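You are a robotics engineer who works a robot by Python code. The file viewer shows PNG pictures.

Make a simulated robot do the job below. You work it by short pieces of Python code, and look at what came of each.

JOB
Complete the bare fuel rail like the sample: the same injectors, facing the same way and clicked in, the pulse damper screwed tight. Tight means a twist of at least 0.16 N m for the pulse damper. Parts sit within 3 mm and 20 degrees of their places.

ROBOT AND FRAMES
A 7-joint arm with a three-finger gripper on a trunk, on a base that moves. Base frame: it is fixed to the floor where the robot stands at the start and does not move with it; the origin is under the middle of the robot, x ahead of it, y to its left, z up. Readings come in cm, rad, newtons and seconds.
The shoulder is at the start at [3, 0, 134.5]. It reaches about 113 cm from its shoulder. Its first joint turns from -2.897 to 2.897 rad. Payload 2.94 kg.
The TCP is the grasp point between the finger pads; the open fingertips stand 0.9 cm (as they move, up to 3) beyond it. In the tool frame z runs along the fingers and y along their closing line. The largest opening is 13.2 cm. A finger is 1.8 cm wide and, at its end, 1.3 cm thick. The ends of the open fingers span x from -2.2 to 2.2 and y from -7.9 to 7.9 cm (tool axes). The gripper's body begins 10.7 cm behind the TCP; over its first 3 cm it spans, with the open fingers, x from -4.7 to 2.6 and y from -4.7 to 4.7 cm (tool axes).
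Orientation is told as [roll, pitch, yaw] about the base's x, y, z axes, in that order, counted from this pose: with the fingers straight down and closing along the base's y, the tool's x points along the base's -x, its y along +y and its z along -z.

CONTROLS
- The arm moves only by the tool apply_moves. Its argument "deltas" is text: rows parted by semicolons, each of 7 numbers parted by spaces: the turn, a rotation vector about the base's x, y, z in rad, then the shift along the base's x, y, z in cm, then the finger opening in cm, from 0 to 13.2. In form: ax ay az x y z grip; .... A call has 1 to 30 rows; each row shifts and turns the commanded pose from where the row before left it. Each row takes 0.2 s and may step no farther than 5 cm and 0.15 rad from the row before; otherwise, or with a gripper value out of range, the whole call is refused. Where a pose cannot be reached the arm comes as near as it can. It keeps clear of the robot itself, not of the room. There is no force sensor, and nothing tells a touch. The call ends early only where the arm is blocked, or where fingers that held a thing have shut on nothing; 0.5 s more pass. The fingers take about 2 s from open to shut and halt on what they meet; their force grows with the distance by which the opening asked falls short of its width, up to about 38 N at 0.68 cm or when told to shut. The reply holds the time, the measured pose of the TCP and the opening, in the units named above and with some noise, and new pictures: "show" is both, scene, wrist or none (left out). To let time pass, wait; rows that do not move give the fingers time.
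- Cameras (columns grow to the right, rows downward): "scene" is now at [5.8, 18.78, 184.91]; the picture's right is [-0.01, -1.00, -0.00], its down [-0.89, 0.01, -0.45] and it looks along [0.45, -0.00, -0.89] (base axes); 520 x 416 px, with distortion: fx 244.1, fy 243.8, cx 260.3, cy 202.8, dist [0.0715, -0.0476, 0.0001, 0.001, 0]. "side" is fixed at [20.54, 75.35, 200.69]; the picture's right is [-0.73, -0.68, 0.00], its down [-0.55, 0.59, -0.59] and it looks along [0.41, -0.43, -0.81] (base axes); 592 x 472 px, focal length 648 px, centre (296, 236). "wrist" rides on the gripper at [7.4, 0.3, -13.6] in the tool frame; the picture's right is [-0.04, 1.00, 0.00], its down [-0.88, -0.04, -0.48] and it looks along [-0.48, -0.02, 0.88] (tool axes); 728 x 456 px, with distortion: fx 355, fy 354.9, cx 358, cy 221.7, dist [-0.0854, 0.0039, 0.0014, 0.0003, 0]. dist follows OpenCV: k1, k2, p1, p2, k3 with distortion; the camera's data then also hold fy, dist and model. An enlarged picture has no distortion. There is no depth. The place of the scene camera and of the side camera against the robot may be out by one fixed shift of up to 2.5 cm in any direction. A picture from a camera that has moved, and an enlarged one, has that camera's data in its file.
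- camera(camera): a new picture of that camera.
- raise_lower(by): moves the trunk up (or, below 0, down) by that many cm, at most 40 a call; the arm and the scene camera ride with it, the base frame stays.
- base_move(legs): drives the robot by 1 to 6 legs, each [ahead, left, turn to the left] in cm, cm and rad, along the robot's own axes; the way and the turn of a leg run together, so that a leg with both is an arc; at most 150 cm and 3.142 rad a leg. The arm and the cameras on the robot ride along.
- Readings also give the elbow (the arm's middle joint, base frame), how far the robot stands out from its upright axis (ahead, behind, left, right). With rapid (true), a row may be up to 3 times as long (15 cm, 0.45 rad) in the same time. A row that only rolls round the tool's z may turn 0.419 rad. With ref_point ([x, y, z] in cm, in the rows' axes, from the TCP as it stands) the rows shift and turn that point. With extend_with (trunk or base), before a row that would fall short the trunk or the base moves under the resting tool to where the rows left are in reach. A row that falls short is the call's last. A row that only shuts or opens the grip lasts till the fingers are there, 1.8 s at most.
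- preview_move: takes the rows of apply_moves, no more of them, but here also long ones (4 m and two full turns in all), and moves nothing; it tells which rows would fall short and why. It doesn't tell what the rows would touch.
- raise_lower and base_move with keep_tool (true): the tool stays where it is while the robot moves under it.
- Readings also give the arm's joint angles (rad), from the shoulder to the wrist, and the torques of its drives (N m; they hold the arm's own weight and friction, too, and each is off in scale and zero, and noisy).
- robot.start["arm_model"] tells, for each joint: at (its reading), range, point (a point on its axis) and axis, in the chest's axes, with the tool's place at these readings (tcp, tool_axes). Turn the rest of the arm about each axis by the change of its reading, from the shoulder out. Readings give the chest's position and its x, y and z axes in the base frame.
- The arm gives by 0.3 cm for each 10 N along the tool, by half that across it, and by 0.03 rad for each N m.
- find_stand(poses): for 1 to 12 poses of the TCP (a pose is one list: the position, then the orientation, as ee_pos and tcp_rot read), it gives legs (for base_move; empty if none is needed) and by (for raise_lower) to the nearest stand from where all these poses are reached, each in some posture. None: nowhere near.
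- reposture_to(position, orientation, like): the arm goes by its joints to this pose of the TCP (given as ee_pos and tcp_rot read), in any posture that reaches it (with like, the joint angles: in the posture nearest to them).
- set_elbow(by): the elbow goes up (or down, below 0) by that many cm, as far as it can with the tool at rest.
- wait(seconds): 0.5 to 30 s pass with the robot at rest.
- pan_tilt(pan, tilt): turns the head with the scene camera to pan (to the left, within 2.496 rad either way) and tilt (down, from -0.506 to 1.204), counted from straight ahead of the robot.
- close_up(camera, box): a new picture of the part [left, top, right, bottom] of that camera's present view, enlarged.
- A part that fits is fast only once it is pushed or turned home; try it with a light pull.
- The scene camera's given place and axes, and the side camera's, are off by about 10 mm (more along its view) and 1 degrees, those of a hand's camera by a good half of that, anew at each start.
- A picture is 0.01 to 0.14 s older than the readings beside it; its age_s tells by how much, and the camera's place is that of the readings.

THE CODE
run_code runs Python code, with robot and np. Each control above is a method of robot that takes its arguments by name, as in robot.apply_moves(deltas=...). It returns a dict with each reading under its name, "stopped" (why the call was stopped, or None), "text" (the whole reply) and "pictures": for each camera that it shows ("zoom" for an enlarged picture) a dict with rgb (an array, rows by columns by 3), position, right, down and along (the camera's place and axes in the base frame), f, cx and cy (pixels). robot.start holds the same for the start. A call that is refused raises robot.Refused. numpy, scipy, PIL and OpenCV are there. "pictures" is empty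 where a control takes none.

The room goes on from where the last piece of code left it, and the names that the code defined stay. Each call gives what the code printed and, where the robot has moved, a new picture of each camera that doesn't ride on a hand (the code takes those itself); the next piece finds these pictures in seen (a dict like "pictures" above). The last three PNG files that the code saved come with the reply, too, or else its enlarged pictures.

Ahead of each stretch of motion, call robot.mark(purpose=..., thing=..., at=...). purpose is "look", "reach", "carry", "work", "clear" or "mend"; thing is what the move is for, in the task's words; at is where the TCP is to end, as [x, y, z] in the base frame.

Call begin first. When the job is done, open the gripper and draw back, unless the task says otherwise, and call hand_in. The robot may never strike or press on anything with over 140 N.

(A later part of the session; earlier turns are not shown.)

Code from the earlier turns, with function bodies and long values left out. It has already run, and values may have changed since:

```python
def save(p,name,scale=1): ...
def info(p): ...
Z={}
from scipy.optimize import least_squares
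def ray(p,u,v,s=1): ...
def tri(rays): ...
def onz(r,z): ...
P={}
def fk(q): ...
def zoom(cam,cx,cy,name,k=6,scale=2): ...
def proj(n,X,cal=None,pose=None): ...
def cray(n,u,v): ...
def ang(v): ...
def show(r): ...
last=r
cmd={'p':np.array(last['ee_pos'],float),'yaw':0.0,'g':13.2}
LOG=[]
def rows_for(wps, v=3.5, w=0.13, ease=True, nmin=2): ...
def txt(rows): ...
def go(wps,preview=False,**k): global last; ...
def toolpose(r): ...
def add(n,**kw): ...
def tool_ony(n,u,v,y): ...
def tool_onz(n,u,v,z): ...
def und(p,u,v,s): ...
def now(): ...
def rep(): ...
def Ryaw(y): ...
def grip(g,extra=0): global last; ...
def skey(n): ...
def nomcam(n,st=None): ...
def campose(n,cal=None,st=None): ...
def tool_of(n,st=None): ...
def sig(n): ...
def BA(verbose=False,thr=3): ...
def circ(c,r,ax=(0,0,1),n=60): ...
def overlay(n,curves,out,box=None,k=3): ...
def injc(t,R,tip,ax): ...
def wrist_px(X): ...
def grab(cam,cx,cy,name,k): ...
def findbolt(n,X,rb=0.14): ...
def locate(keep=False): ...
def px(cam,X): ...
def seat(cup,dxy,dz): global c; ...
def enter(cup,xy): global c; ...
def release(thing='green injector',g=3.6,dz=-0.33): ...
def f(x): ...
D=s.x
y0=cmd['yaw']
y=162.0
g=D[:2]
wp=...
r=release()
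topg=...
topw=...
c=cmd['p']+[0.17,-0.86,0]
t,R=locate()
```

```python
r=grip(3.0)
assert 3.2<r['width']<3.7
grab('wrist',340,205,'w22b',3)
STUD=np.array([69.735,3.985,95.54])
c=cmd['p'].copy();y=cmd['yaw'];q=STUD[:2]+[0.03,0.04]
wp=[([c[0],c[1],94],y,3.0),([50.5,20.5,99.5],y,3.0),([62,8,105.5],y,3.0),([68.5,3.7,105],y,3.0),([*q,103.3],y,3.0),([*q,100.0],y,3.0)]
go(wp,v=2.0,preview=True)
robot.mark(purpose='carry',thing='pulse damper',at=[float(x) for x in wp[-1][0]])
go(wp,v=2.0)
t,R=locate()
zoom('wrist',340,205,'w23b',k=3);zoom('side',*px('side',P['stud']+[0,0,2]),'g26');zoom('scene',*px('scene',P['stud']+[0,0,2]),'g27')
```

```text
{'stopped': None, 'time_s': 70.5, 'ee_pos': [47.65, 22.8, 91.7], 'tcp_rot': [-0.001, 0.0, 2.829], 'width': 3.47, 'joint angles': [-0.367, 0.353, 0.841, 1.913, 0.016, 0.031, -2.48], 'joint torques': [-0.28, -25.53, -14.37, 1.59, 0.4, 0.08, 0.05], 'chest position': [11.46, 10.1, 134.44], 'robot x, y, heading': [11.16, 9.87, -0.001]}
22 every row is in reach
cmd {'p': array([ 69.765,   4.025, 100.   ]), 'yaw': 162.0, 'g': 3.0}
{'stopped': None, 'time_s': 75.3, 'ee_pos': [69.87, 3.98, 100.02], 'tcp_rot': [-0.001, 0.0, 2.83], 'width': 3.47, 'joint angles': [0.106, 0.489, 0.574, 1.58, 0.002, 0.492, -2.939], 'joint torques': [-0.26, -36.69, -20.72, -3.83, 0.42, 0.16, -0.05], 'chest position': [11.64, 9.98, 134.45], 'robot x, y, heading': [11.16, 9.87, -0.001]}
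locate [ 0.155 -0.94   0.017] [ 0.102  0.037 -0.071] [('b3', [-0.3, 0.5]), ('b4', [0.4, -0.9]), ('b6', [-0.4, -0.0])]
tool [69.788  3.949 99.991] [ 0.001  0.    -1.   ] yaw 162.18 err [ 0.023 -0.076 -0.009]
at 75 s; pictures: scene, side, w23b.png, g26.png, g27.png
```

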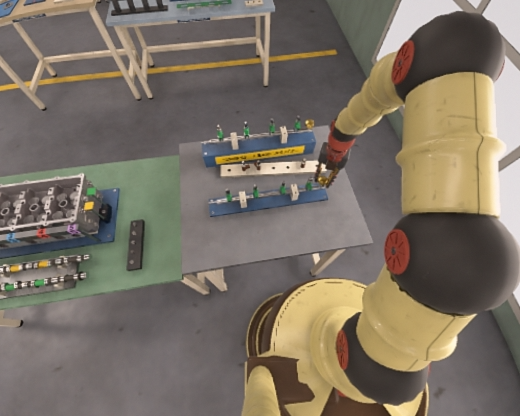

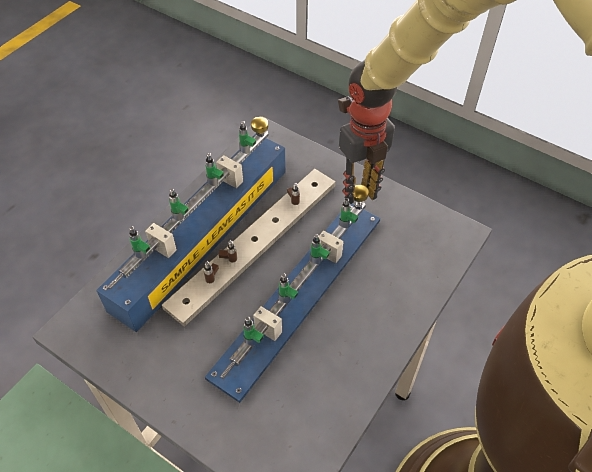

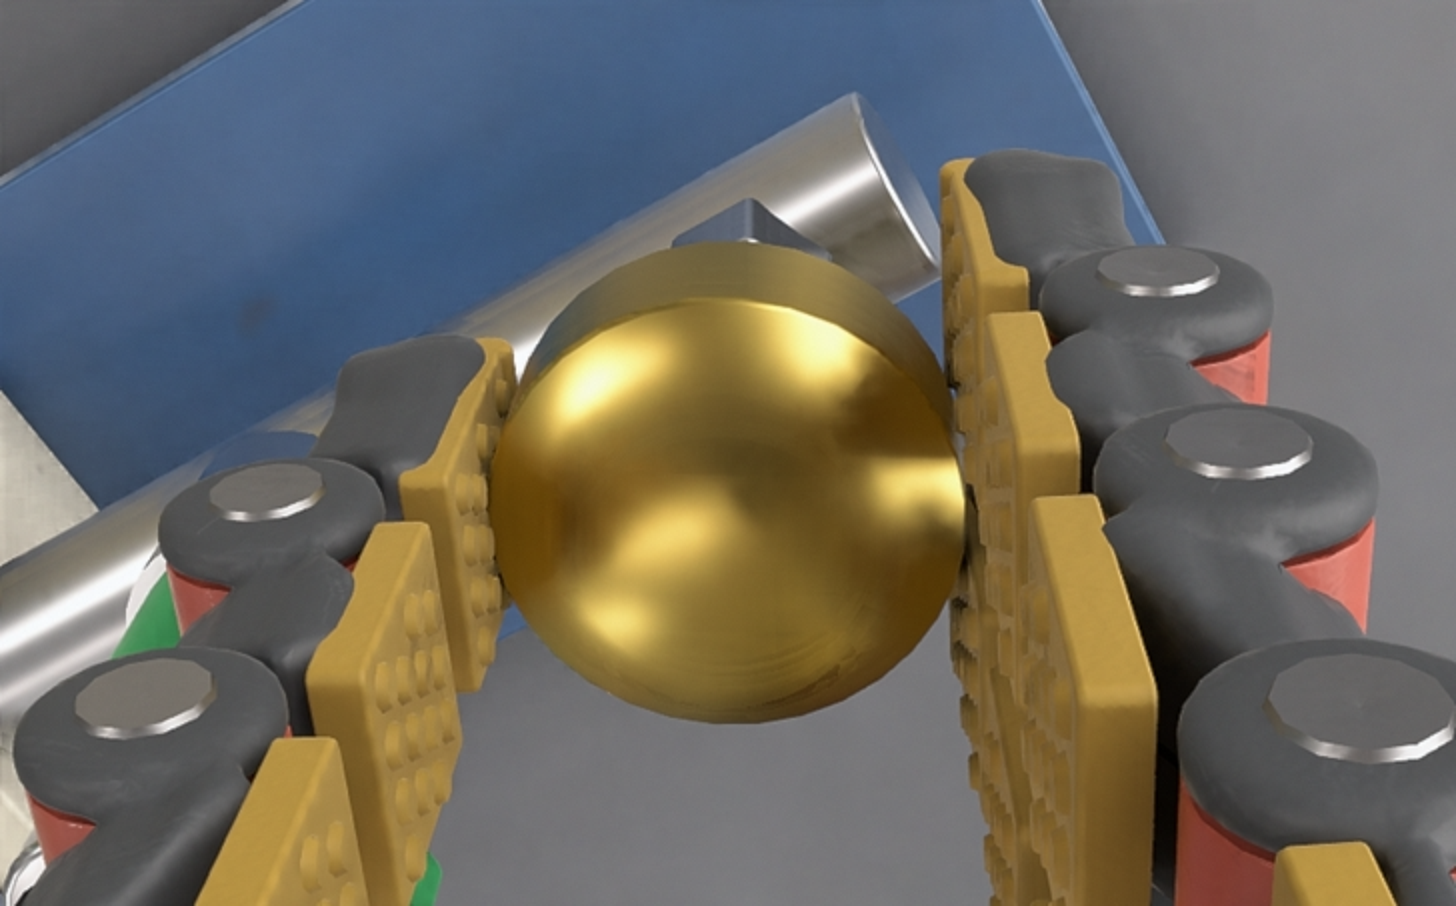

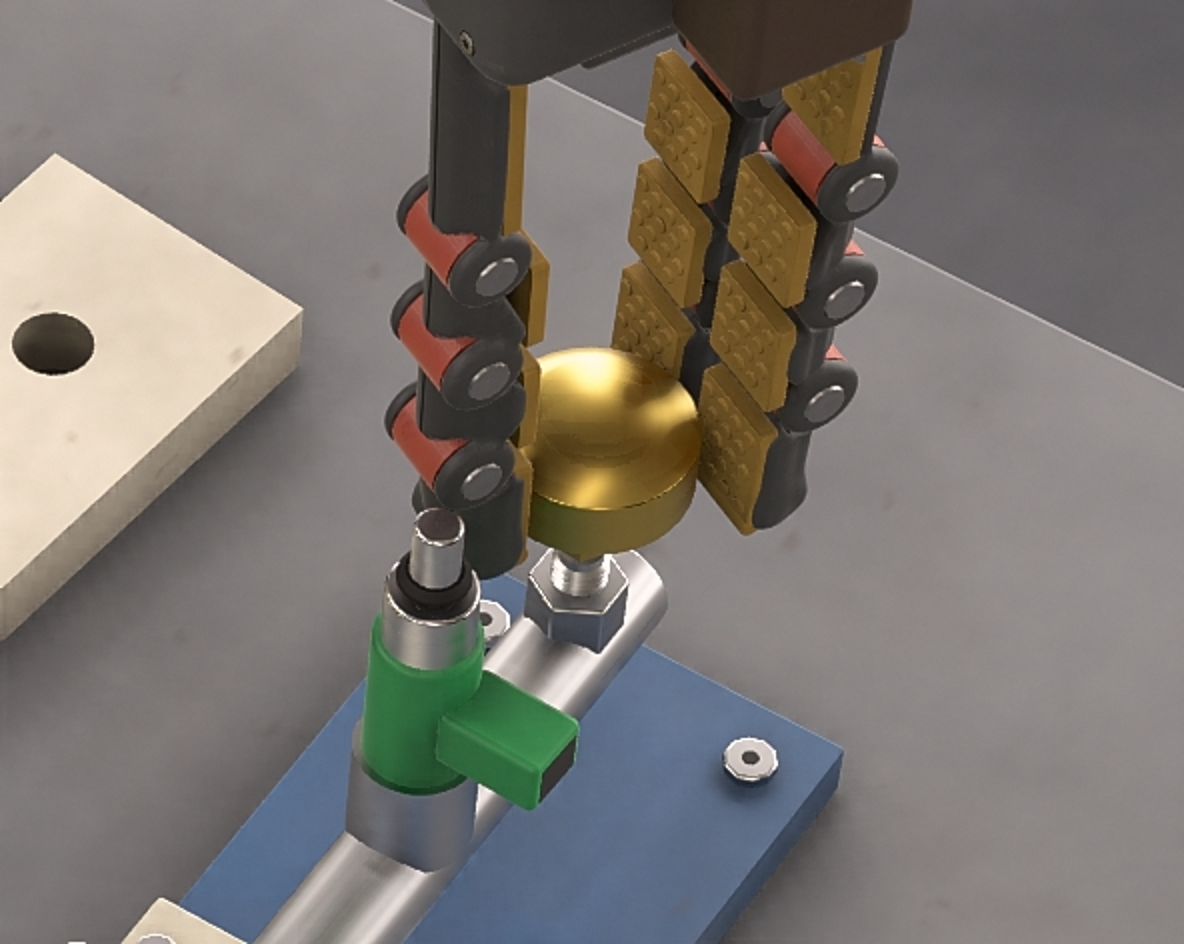

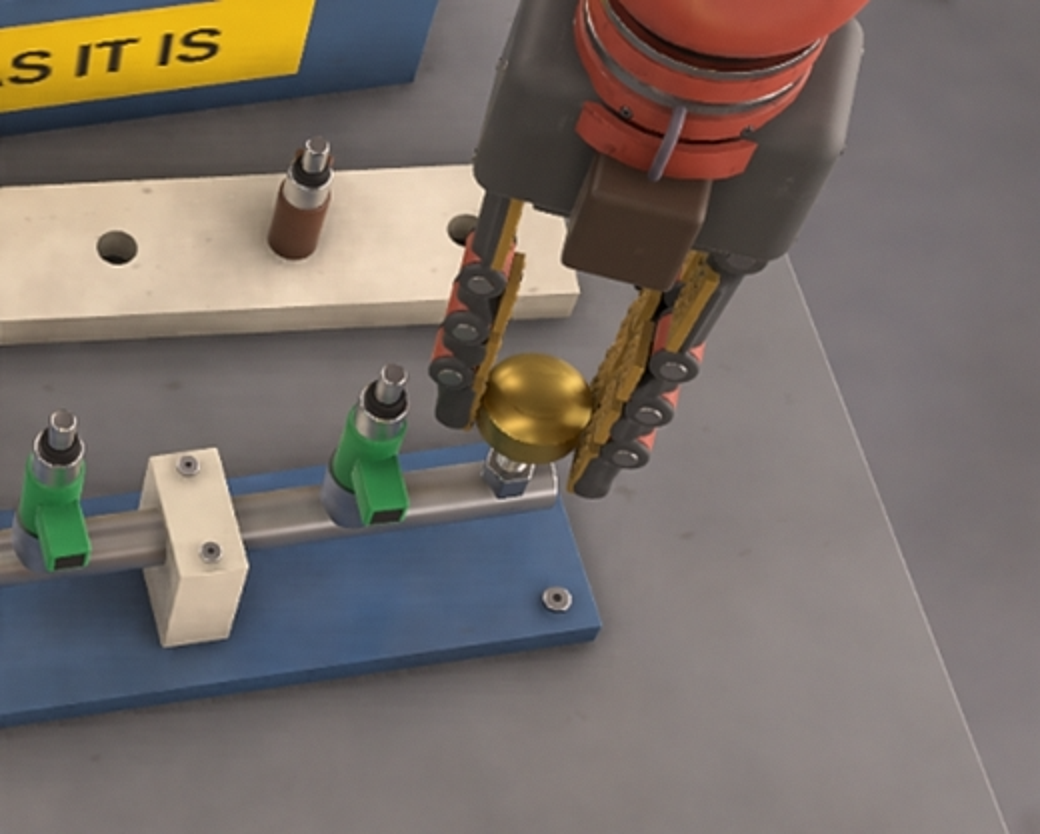

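```python
top=[('w23b',u,v) for u,v in [(491,505),(510,428),(565,357),(645,312),(730,298),(815,309),(890,348),(945,420),(966,505)]]+[('g26',u,v) for u,v in [(535,495),(570,507),(605,510),(645,502),(680,479),(699,440)]]
bot=[('w23b',u,v) for u,v in [(560,312),(630,264),(735,241),(830,260),(900,310)]]+[('g26',u,v) for u,v in [(531,539),(560,550),(615,554),(655,541),(685,513)]]
s=least_squares(lambda x:[np.hypot(*(onz(cray(*o),z)[:2]-x[:2]))-x[2] for L,z in [(top,x[3]),(bot,x[4])] for o in L],[*STUD[:2],1.78,98.7,97.5]);print(s.x,np.abs(s.fun).max())
rim=(np.r_[s.x[:2],s.x[3]]-t)@R;print('rim in tool',rim,'off',s.x[:2]-STUD[:2],'base z',s.x[3]-2.42)
print(np.abs(Z['w22b']['rgb'].astype(int)-Z['w23b']['rgb']).mean())
print([ (l[1]['joint torques'][6]) for l in LOG])
```

```text
[69.78   3.939  1.753 98.557 97.372] 0.05452605473384198
rim in tool [-0.007  0.013  1.434] off [ 0.045 -0.046] base z 96.1366429562469
17.823094308193646
[-0.01, 0.01, -0.05, -0.02, 0.0, -0.01, 0.13, 0.01, 0.01, 0.01, -0.07, -0.01, 0.03, -0.03, -0.08, 0.03, -0.04, -0.06, -0.02, 0.06, 0.1, 0.02, 0.03, 0.02, 0.17, 0.06, -0.05]
at 75 s; pictures: none, as the robot has not moved
```

```python
xy=cmd['p'][:2]+[-0.03,0.03]
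robot.mark(purpose='carry',thing='pulse damper',at=[float(xy[0]),float(xy[1]),98.9])
go([([*xy,99.6],cmd['yaw'],3.0),([*xy,98.9],cmd['yaw'],3.0)],v=0.28)
def dstate():
    t,R=locate();b=t+R@(rim+[0,0,2.42]);print('base - hex top',b-np.r_[STUD[:2],94.66]);return t,R
t,R=dstate()
zoom('wrist',340,205,'w24b',k=3);zoom('side',*px('side',P['stud']+[0,0,2]),'g28')
```

```text
cmd {'p': array([69.735,  4.055, 98.9  ]), 'yaw': 162.0, 'g': 3.0}
{'stopped': None, 'time_s': 76.4, 'ee_pos': [69.74, 4.09, 99.04], 'tcp_rot': [-0.002, 0.0, 2.83], 'width': 3.47, 'joint angles': [0.106, 0.504, 0.579, 1.573, 0.005, 0.48, -2.943], 'joint torques': [-0.83, -32.3, -18.68, -2.97, 0.51, -0.06, 0.01], 'chest position': [11.62, 9.99, 134.46], 'robot x, y, heading': [11.17, 9.87, -0.001]}
locate [-0.702 -0.34   0.019] [ 0.038 -0.213 -0.026] [('b3', [0.0, -0.1]), ('b6', [0.2, -0.1])]
tool [69.763  3.955 99.095] [ 0.001  0.002 -1.   ] yaw 162.19 err [ 0.028 -0.1    0.195]
base - hex top [ 0.02  -0.034  0.58 ]
at 76 s; pictures: scene, side, w24b.png, g28.png
```

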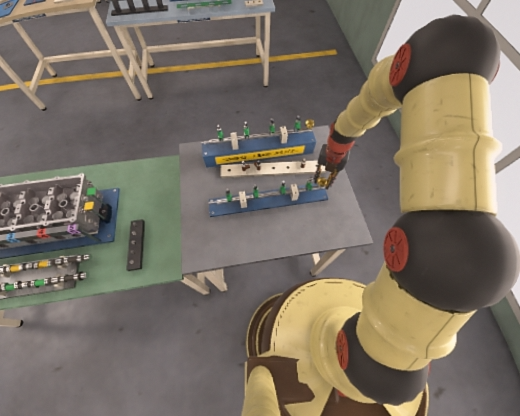

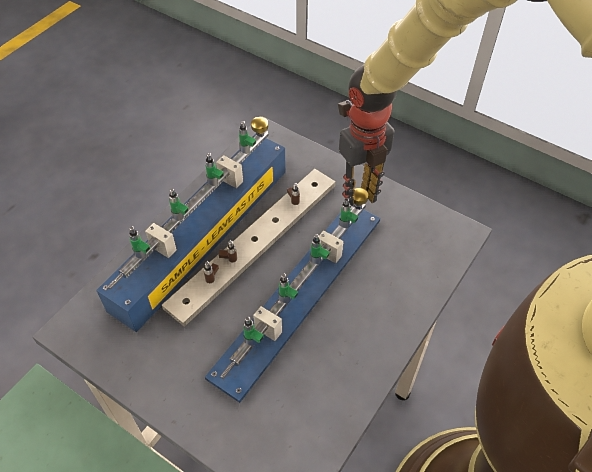

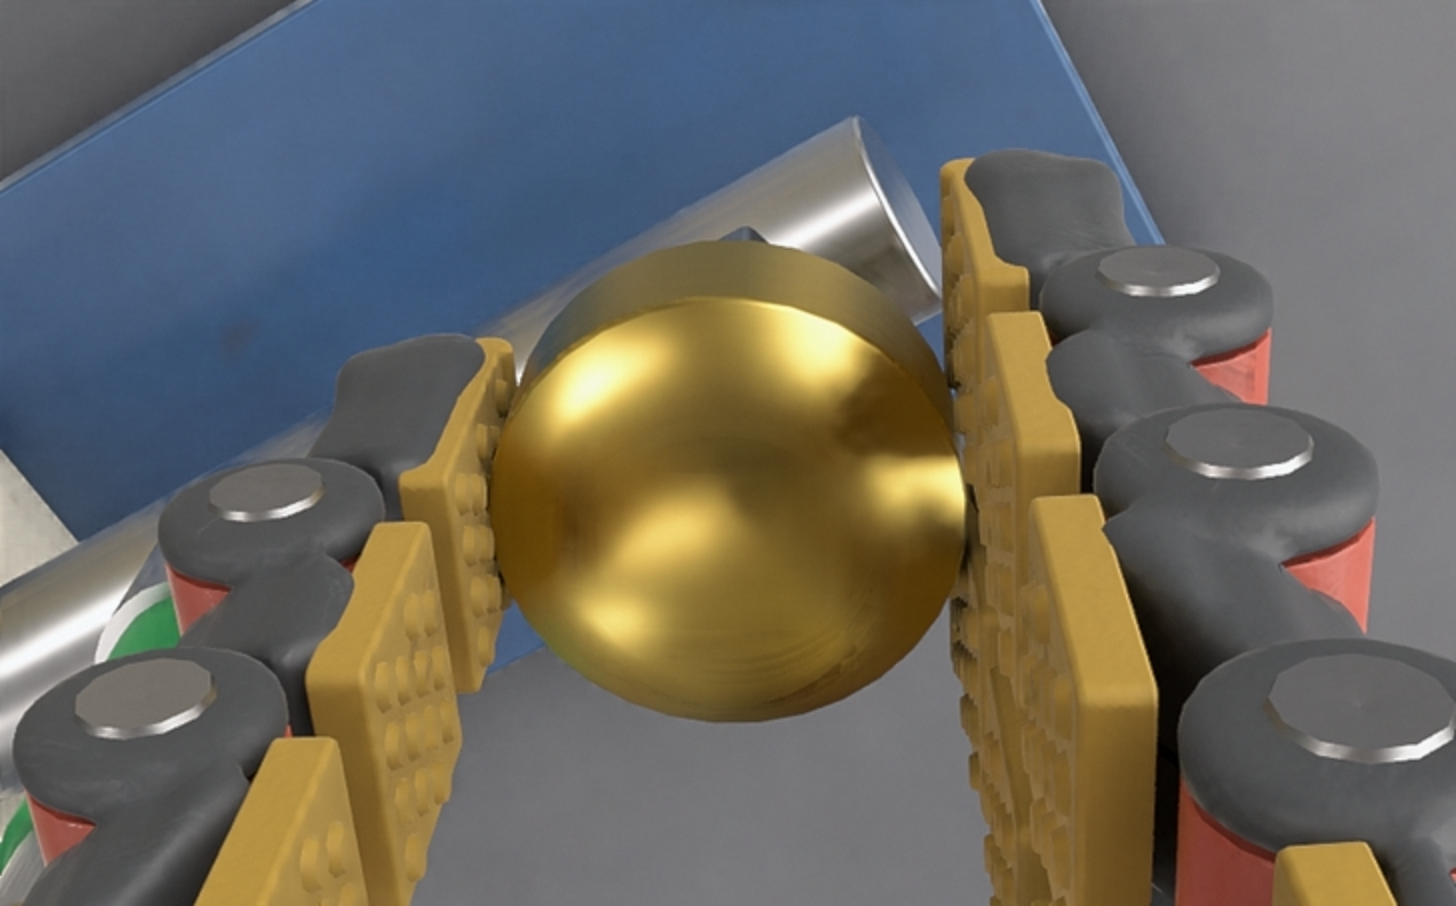

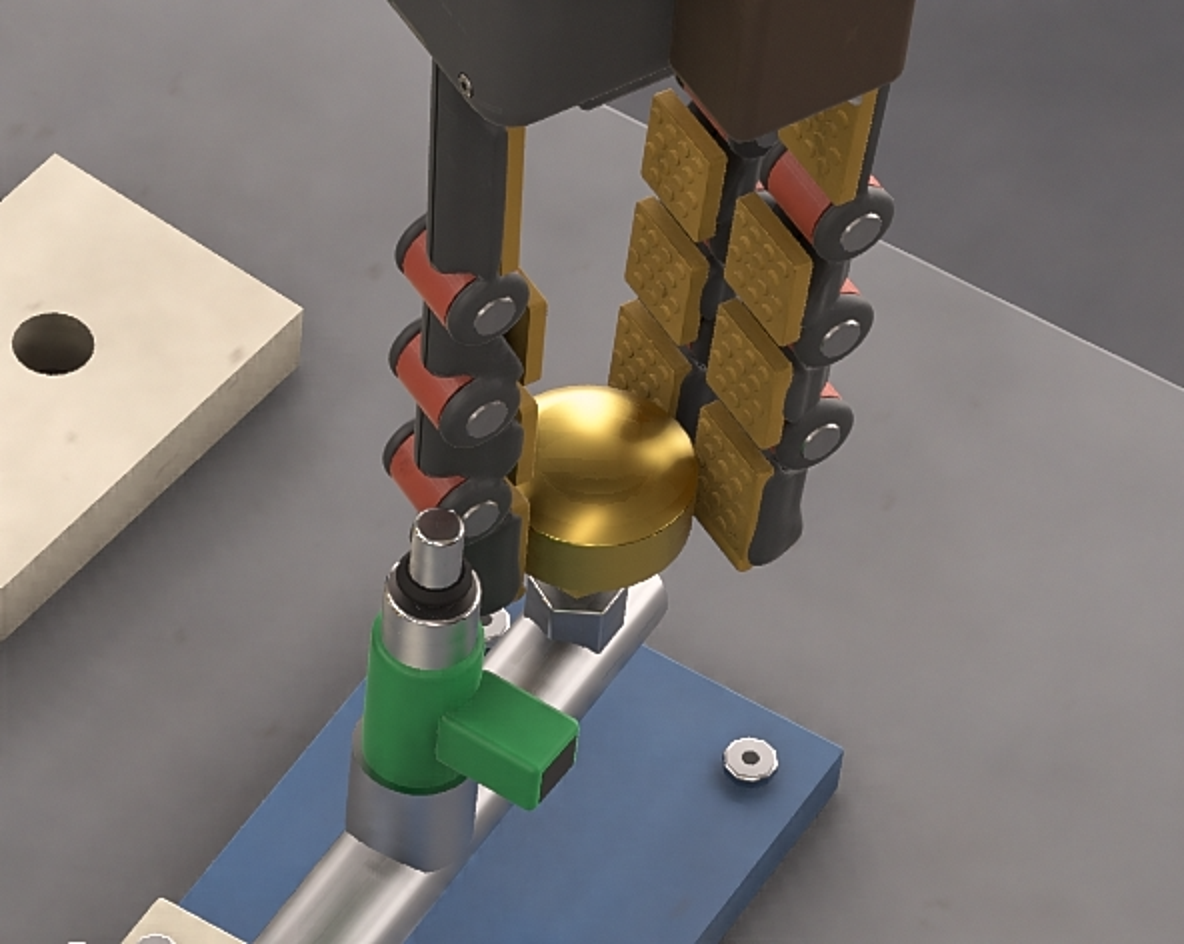

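```python
def rolls(deg,g,step=0.3):
    n=int(np.ceil(abs(np.radians(deg))/step));return [[0,0,round(np.radians(deg)/n,4),0,0,0,g]]*n
def run(rows):
    global last
    r=robot.apply_moves(deltas=txt(rows));last=r;A=np.round(np.array(rows,float),4)
    cmd['p']=cmd['p']+A[:,3:6].sum(0);cmd['yaw']+=np.degrees(A[:,2].sum());cmd['g']=A[-1,6];print('cmd',cmd);show(r);return r
robot.mark(purpose='work',thing='pulse damper',at=[69.75,4.0,98.5])
run(rolls(-105,3.0,0.24))
t,R=dstate()
zoom('wrist',364,228,'w25',k=1.5);zoom('side',*px('side',P['stud']+[0,0,2]),'g29')
```

```text
cmd {'p': array([69.735,  4.055, 98.9  ]), 'yaw': np.float64(56.98829530842272), 'g': np.float64(3.0)}
{'stopped': None, 'time_s': 78.5, 'ee_pos': [69.7, 4.07, 99.0], 'tcp_rot': [-0.001, 0.004, 0.994], 'width': 3.47, 'joint angles': [0.105, 0.501, 0.588, 1.566, -0.005, 0.483, -1.094], 'joint torques': [-0.54, -33.05, -19.6, -3.27, 0.53, 0.23, 0.09], 'chest position': [11.59, 9.97, 134.45], 'robot x, y, heading': [11.17, 9.87, -0.001]}
locate [-0.509  2.001  1.086] [-0.016 -0.06  -0.069] [('b3', [21.8, 35.3]), ('b4', [-0.6, -1.4]), ('b5', [-0.1, 0.0]), ('sb5', [0.6, -1.0]), ('b6', [-2.7, -0.1])]
tool [69.714  3.947 99.037] [-0.002 -0.004 -1.   ] yaw 57.01 err [-0.021 -0.108  0.137]
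base - hex top [-0.037 -0.041  0.523]
at 78 s; pictures: scene, side, w25.png, g29.png
```

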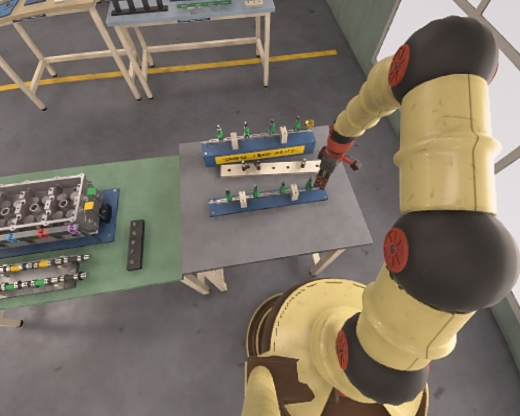

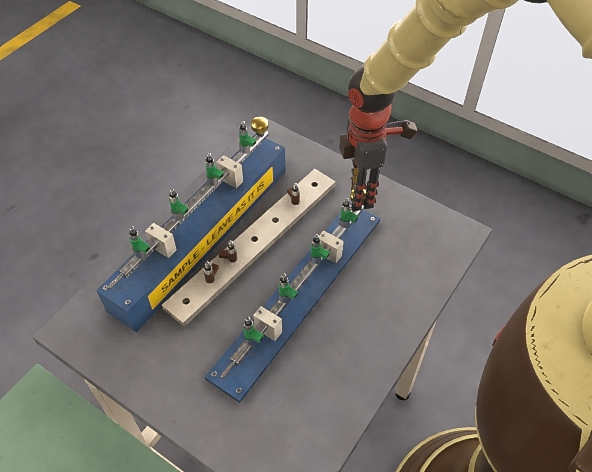

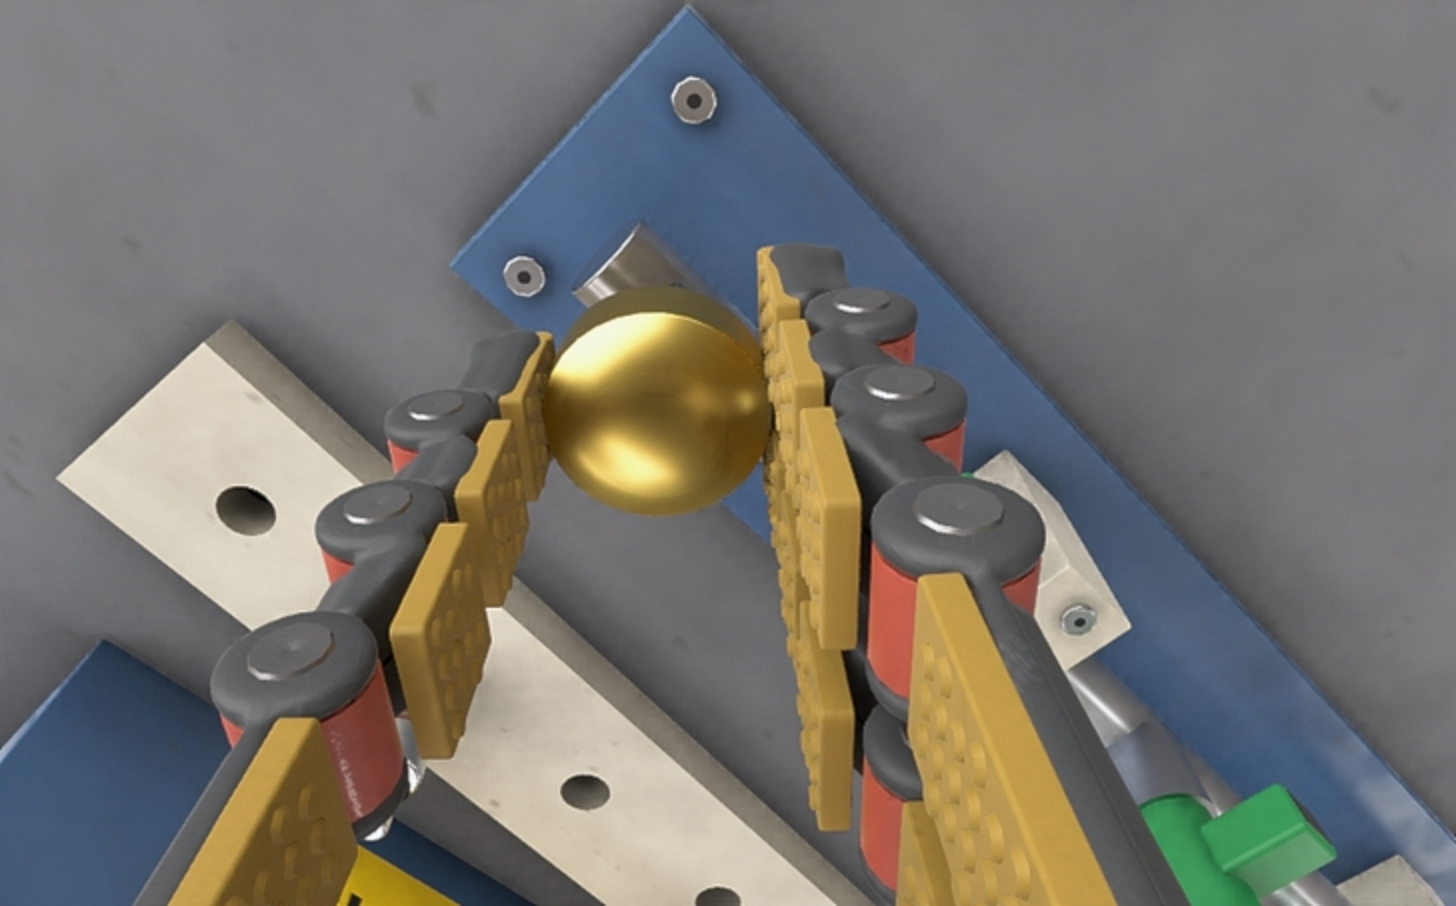

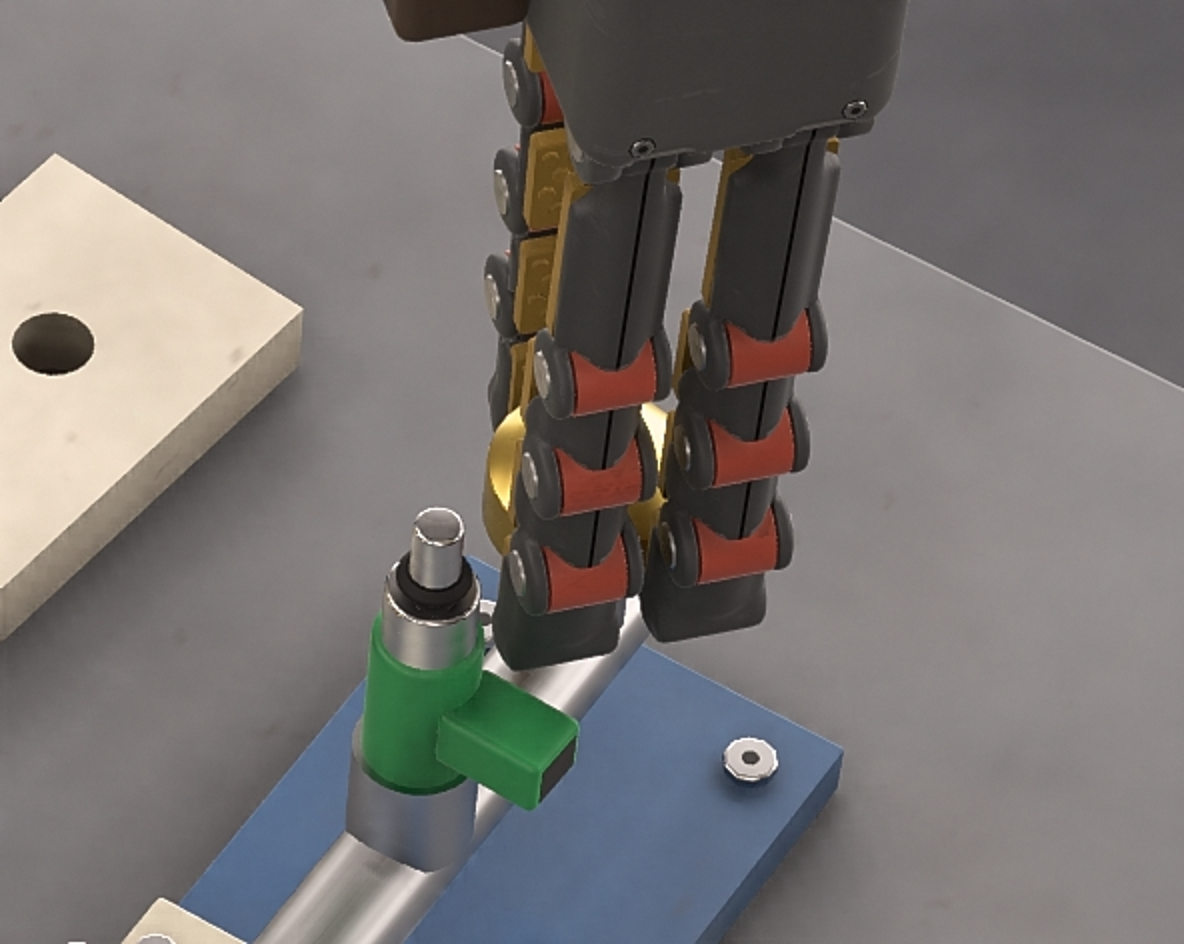

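```python
def back(dz=0.0):
    return run([[0,0,0,0,0,0,4.2],[0,0,0.14,0,0,dz,4.2]]+rolls(162-cmd['yaw']-np.degrees(0.14),4.2,0.36))
back()
t,R=locate()
zoom('wrist',340,205,'w26b',k=3);zoom('side',*px('side',P['stud']+[0,0,2]),'g30')
```

```text
cmd {'p': array([69.735,  4.055, 98.9  ]), 'yaw': np.float64(162.01145915590263), 'g': np.float64(4.2)}
{'stopped': None, 'time_s': 80.8, 'ee_pos': [69.72, 4.08, 98.97], 'tcp_rot': [0.004, 0.002, 2.832], 'width': 4.22, 'joint angles': [0.105, 0.499, 0.595, 1.562, -0.003, 0.48, -2.93], 'joint torques': [0.21, -35.55, -21.23, -3.89, 0.47, 0.1, -0.03], 'chest position': [11.62, 10.0, 134.45], 'robot x, y, heading': [11.16, 9.87, -0.001]}
locate [-0.357 -0.544  0.292] [ 0.121 -0.206  0.032] [('b3', [-0.1, 0.4]), ('b6', [0.3, -0.7])]
tool [69.698  3.959 98.884] [ 0.003 -0.004 -1.   ] yaw 162.1 err [-0.037 -0.096 -0.016]
at 81 s; pictures: scene, side, w26b.png, g30.png
```

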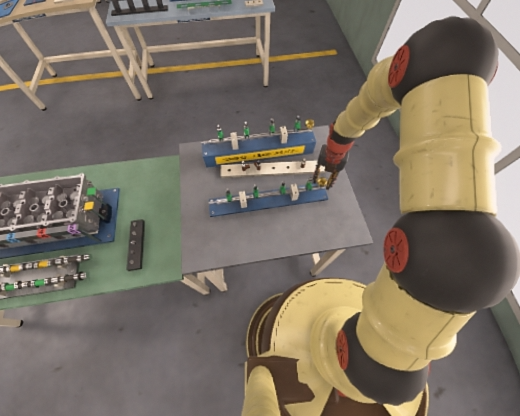

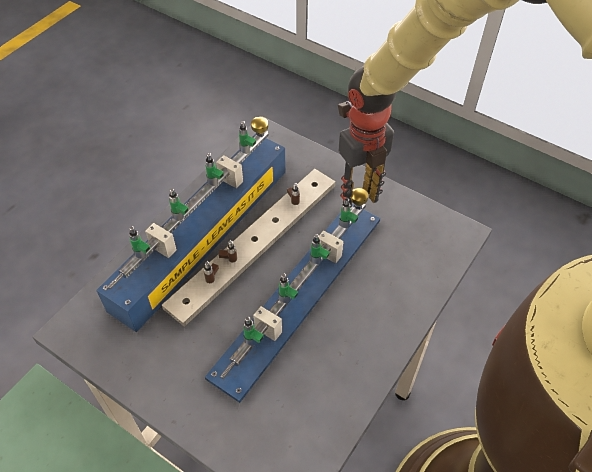

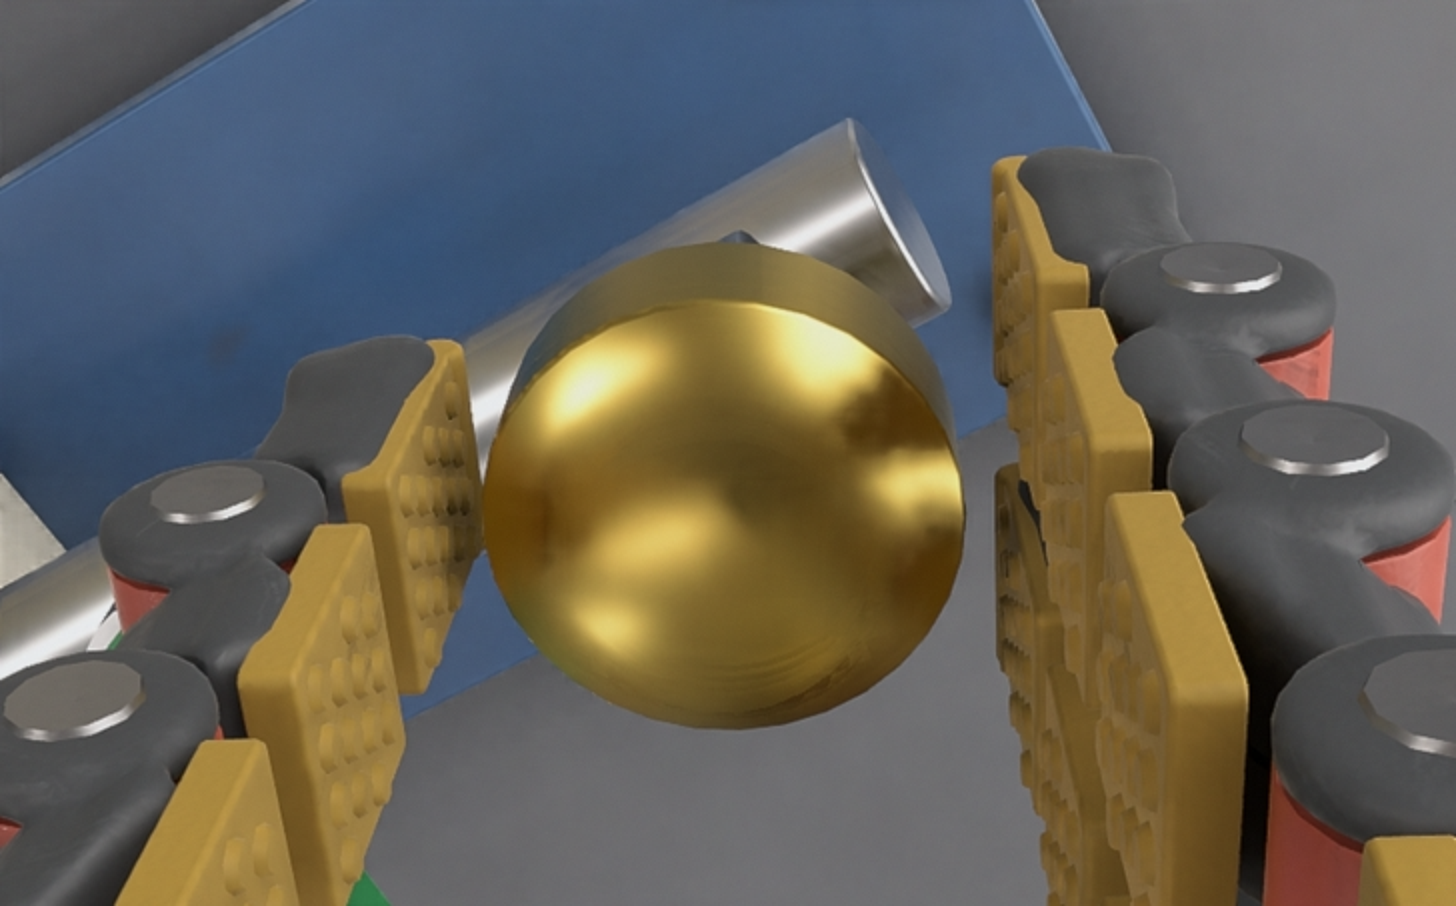

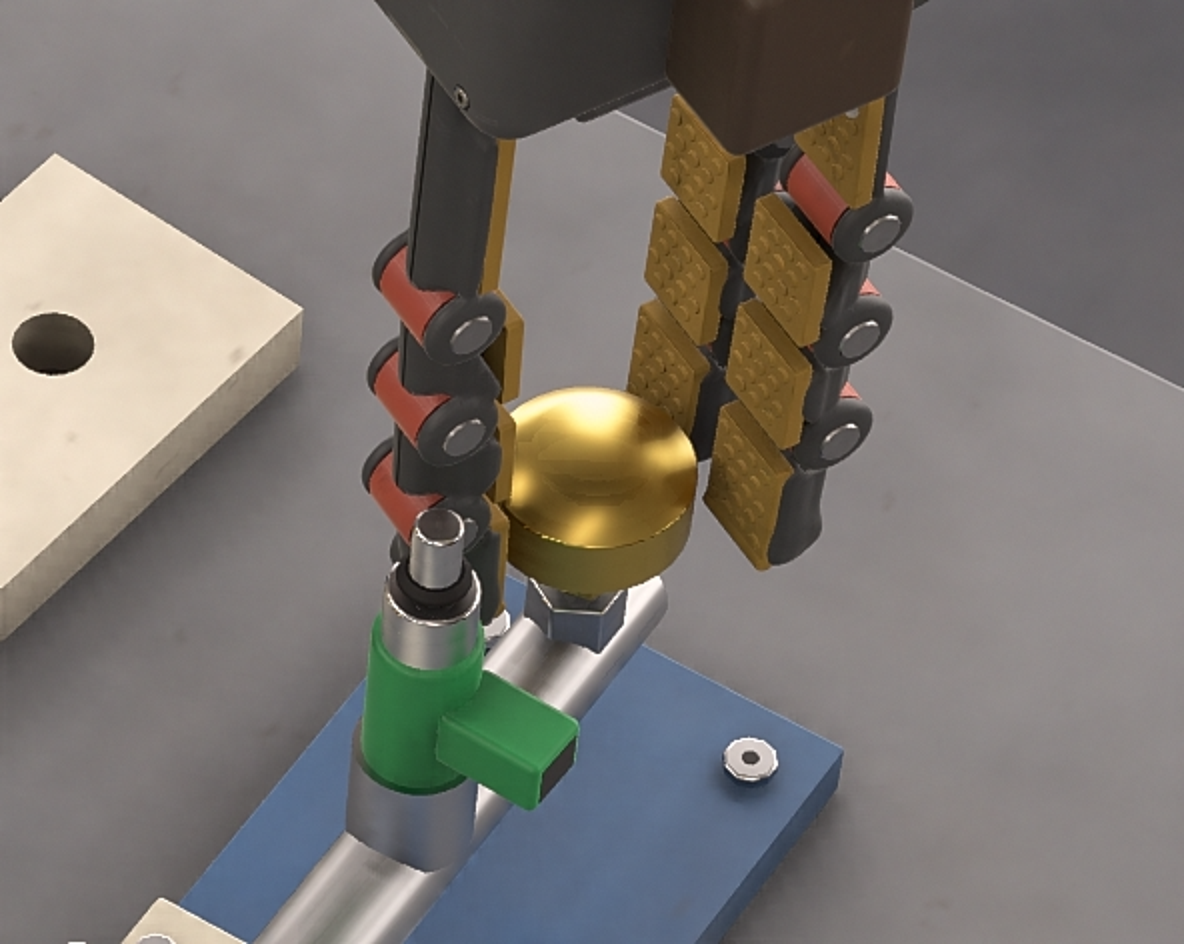

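```python
SUV=px('side',P['stud']+[0,0,2])
def edge(p):
    a=p['rgb'].astype(float);c=(a[...,0]-a[...,2])[178:225,282:304].mean(1)
    lo=c[:5].mean();i=np.argmax(c>lo+30);hi=c[i+2:i+5].mean();m=(lo+hi)/2;j=np.argmax(c>m)
    return 178+j-1+(m-c[j-1])/(c[j]-c[j-1])
pxcm=(proj('g28',np.r_[STUD[:2],97.0])-proj('g28',np.r_[STUD[:2],98.0]))[1]/2
E0=edge(Z['g28']);print(pxcm,E0,[(edge(Z[n])-E0)/pxcm for n in ['g30']])
def sunk():
    v=[]
    for i in range(2): grab('side',*SUV,'gs',6);v.append(edge(Z['gs']))
    return (np.mean(v)-E0)/pxcm
def stroke(g=3.15,dz=-0.08,deg=105):
    r=run([[0,0,0,0,0,0,g],[0,0,-0.12,0,0,dz,g]]+rolls(-deg+np.degrees(0.12),g,0.29));return r
H=[sunk()]
robot.mark(purpose='work',thing='pulse damper',at=[69.75,4.0,98.5])
for i in range(3):
    r=stroke()
    if r['stopped'] or r['joint torques'][6]>0.22: print('resistance');break
    back(0.025);H.append(sunk());print('sunk',np.array(H))
    if H[-1]-H[-2]<0.02:break
zoom('side',*SUV,'g31')
```

```text
18.958177918791677 192.02962962962962 [np.float64(0.03191402293742259)]
cmd {'p': array([69.735,  4.055, 98.82 ]), 'yaw': np.float64(57.02267277613059), 'g': np.float64(3.15)}
{'stopped': None, 'time_s': 83.5, 'ee_pos': [69.77, 4.11, 98.95], 'tcp_rot': [0.002, 0.0, 0.993], 'width': 3.51, 'joint angles': [0.106, 0.499, 0.6, 1.552, 0.005, 0.487, -1.105], 'joint torques': [-0.84, -33.91, -20.12, -4.3, 0.44, 0.01, 0.01], 'chest position': [11.66, 9.87, 134.5], 'robot x, y, heading': [11.16, 9.87, -0.001]}
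cmd {'p': array([69.735,  4.055, 98.845]), 'yaw': np.float64(161.98854084409743), 'g': np.float64(4.2)}
{'stopped': None, 'time_s': 85.8, 'ee_pos': [69.82, 3.89, 98.91], 'tcp_rot': [0.005, -0.001, 2.828], 'width': 4.19, 'joint angles': [0.105, 0.496, 0.607, 1.548, -0.009, 0.487, -2.925], 'joint torques': [-0.49, -35.01, -19.95, -3.57, 0.47, 0.24, -0.09], 'chest position': [11.68, 9.9, 134.5], 'robot x, y, heading': [11.16, 9.87, -0.001]}
sunk [0.032 0.073]
cmd {'p': array([69.735,  4.055, 98.765]), 'yaw': np.float64(56.99975446432539), 'g': np.float64(3.15)}
{'stopped': None, 'time_s': 88.5, 'ee_pos': [69.78, 3.91, 98.87], 'tcp_rot': [0.002, 0.007, 0.992], 'width': 3.52, 'joint angles': [0.105, 0.494, 0.614, 1.543, -0.007, 0.49, -1.091], 'joint torques': [-0.9, -33.43, -19.9, -3.97, 0.51, 0.06, -0.02], 'chest position': [11.65, 9.86, 134.5], 'robot x, y, heading': [11.16, 9.87, -0.001]}
cmd {'p': array([69.735,  4.055, 98.79 ]), 'yaw': np.float64(161.99427042204874), 'g': np.float64(4.2)}
{'stopped': None, 'time_s': 90.8, 'ee_pos': [69.81, 3.89, 98.86], 'tcp_rot': [0.002, 0.003, 2.836], 'width': 4.22, 'joint angles': [0.106, 0.504, 0.595, 1.559, -0.002, 0.476, -2.939], 'joint torques': [-0.37, -35.09, -20.85, -3.59, 0.43, 0.31, -0.03], 'chest position': [11.7, 9.79, 134.57], 'robot x, y, heading': [11.16, 9.87, -0.001]}
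sunk [0.032 0.073 0.115]
cmd {'p': array([69.735,  4.055, 98.71 ]), 'yaw': np.float64(57.005484042276706), 'g': np.float64(3.15)}
{'stopped': None, 'time_s': 93.2, 'ee_pos': [69.7, 4.07, 98.67], 'tcp_rot': [0.004, -0.001, 0.997], 'width': 3.52, 'joint angles': [0.106, 0.504, 0.602, 1.55, 0.007, 0.483, -1.11], 'joint torques': [0.64, -37.02, -20.81, -3.28, 0.17, 0.11, 0.04], 'chest position': [11.67, 9.83, 134.56], 'robot x, y, heading': [11.16, 9.87, -0.001]}
cmd {'p': array([69.735,  4.055, 98.735]), 'yaw': np.float64(162.00000000000006), 'g': np.float64(4.2)}
{'stopped': None, 'time_s': 95.5, 'ee_pos': [69.74, 3.99, 98.84], 'tcp_rot': [0.005, -0.002, 2.832], 'width': 4.21, 'joint angles': [0.105, 0.499, 0.609, 1.546, -0.007, 0.483, -2.93], 'joint torques': [-0.23, -34.92, -21.36, -3.99, 0.3, 0.24, 0.05], 'chest position': [11.68, 9.8, 134.57], 'robot x, y, heading': [11.16, 9.87, -0.001]}
sunk [0.032 0.073 0.115 0.158]
at 95 s; pictures: scene, side, g31.png
```

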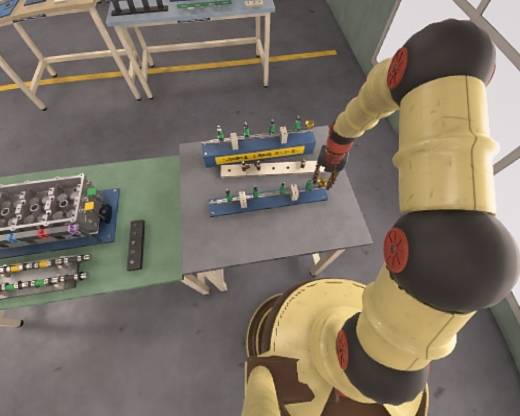

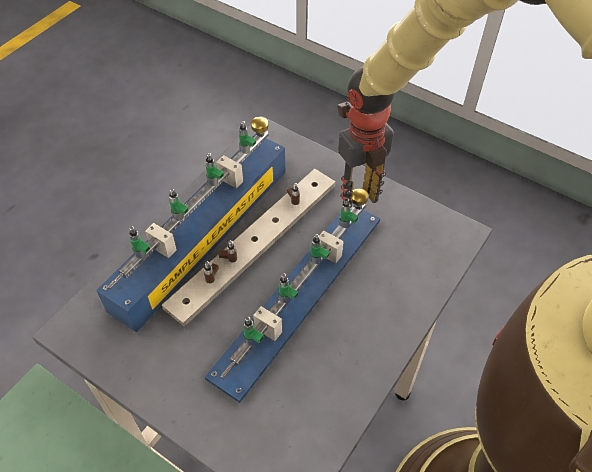

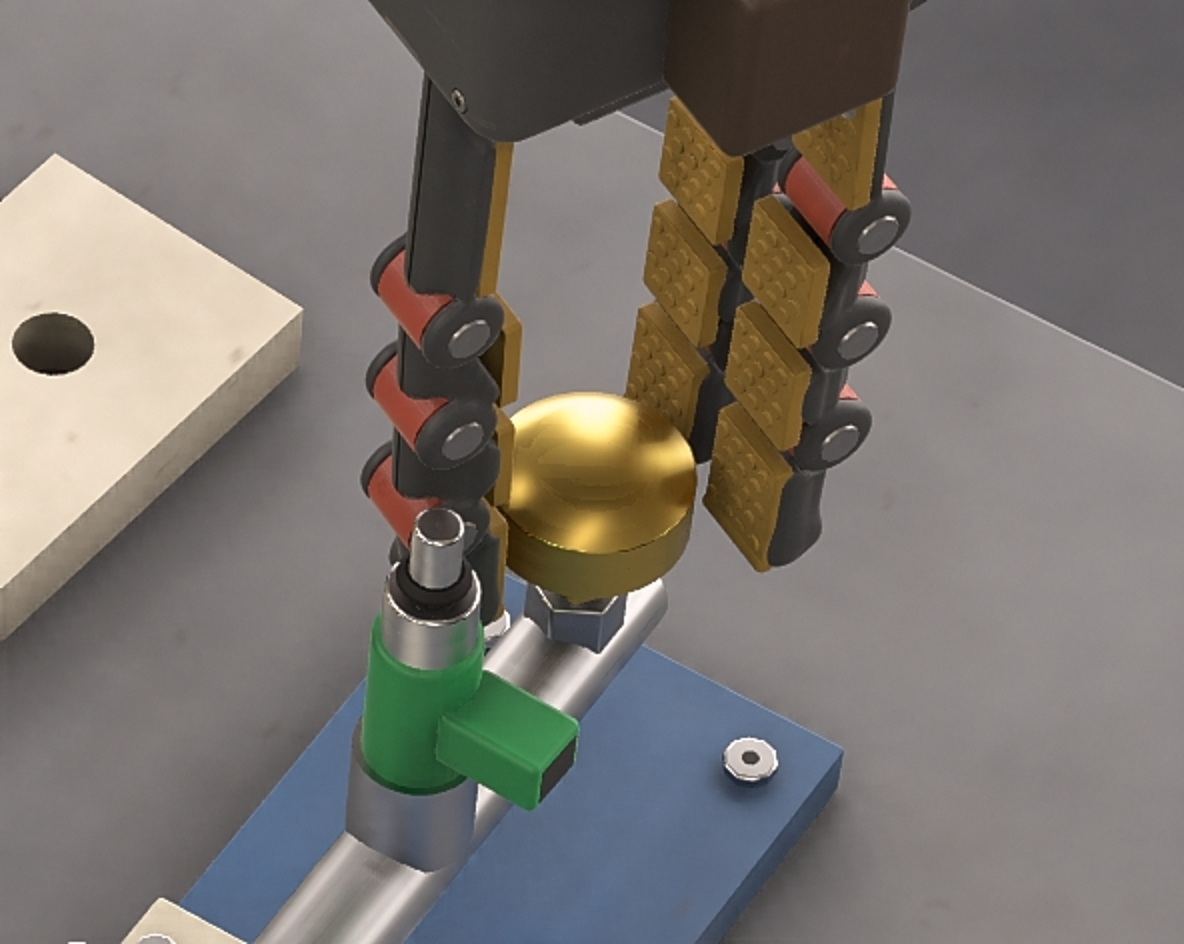

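```python
import io,contextlib
def quiet(f,*a,**k):
    with contextlib.redirect_stdout(io.StringIO()): return f(*a,**k)
for i in range(6):
    r=quiet(stroke,3.3,-0.065);print(r['stopped'],r['width'],r['tcp_rot'],r['joint torques'])
    if r['stopped'] or abs(r['joint torques'][6])>0.19: print('resistance');break
    quiet(back,0.02);H.append(sunk());print('sunk',np.array(H))
    if H[-1]-H[-2]<0.025:break
zoom('side',*SUV,'g31')
```

```text
None 3.49 [0.006, 0.002, 0.997] [-0.54, -35.25, -21.64, -3.62, 0.65, 0.23, -0.13]
sunk [0.032 0.073 0.115 0.158 0.197]
None 3.5 [0.0, 0.006, 0.994] [-1.31, -35.52, -21.87, -4.24, 0.73, 0.1, -0.1]
sunk [0.032 0.073 0.115 0.158 0.197 0.255]
None 3.49 [0.001, 0.007, 0.99] [-1.33, -34.19, -20.52, -3.28, 0.9, 0.56, 0.06]
sunk [0.032 0.073 0.115 0.158 0.197 0.255 0.295]
None 3.52 [0.001, 0.006, 0.986] [-2.35, -35.7, -20.98, -4.24, 0.87, 0.11, -0.03]
sunk [0.032 0.073 0.115 0.158 0.197 0.255 0.295 0.333]
None 3.51 [0.002, 0.008, 0.988] [-1.21, -35.51, -18.33, -4.48, 0.82, -0.05, 0.02]
sunk [0.032 0.073 0.115 0.158 0.197 0.255 0.295 0.333 0.377]
None 3.52 [0.004, 0.005, 0.996] [-0.92, -32.99, -20.06, -3.53, 0.56, 0.24, 0.06]
sunk [0.032 0.073 0.115 0.158 0.197 0.255 0.295 0.333 0.377 0.421]
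at 126 s; pictures: scene, side, g31.png
```

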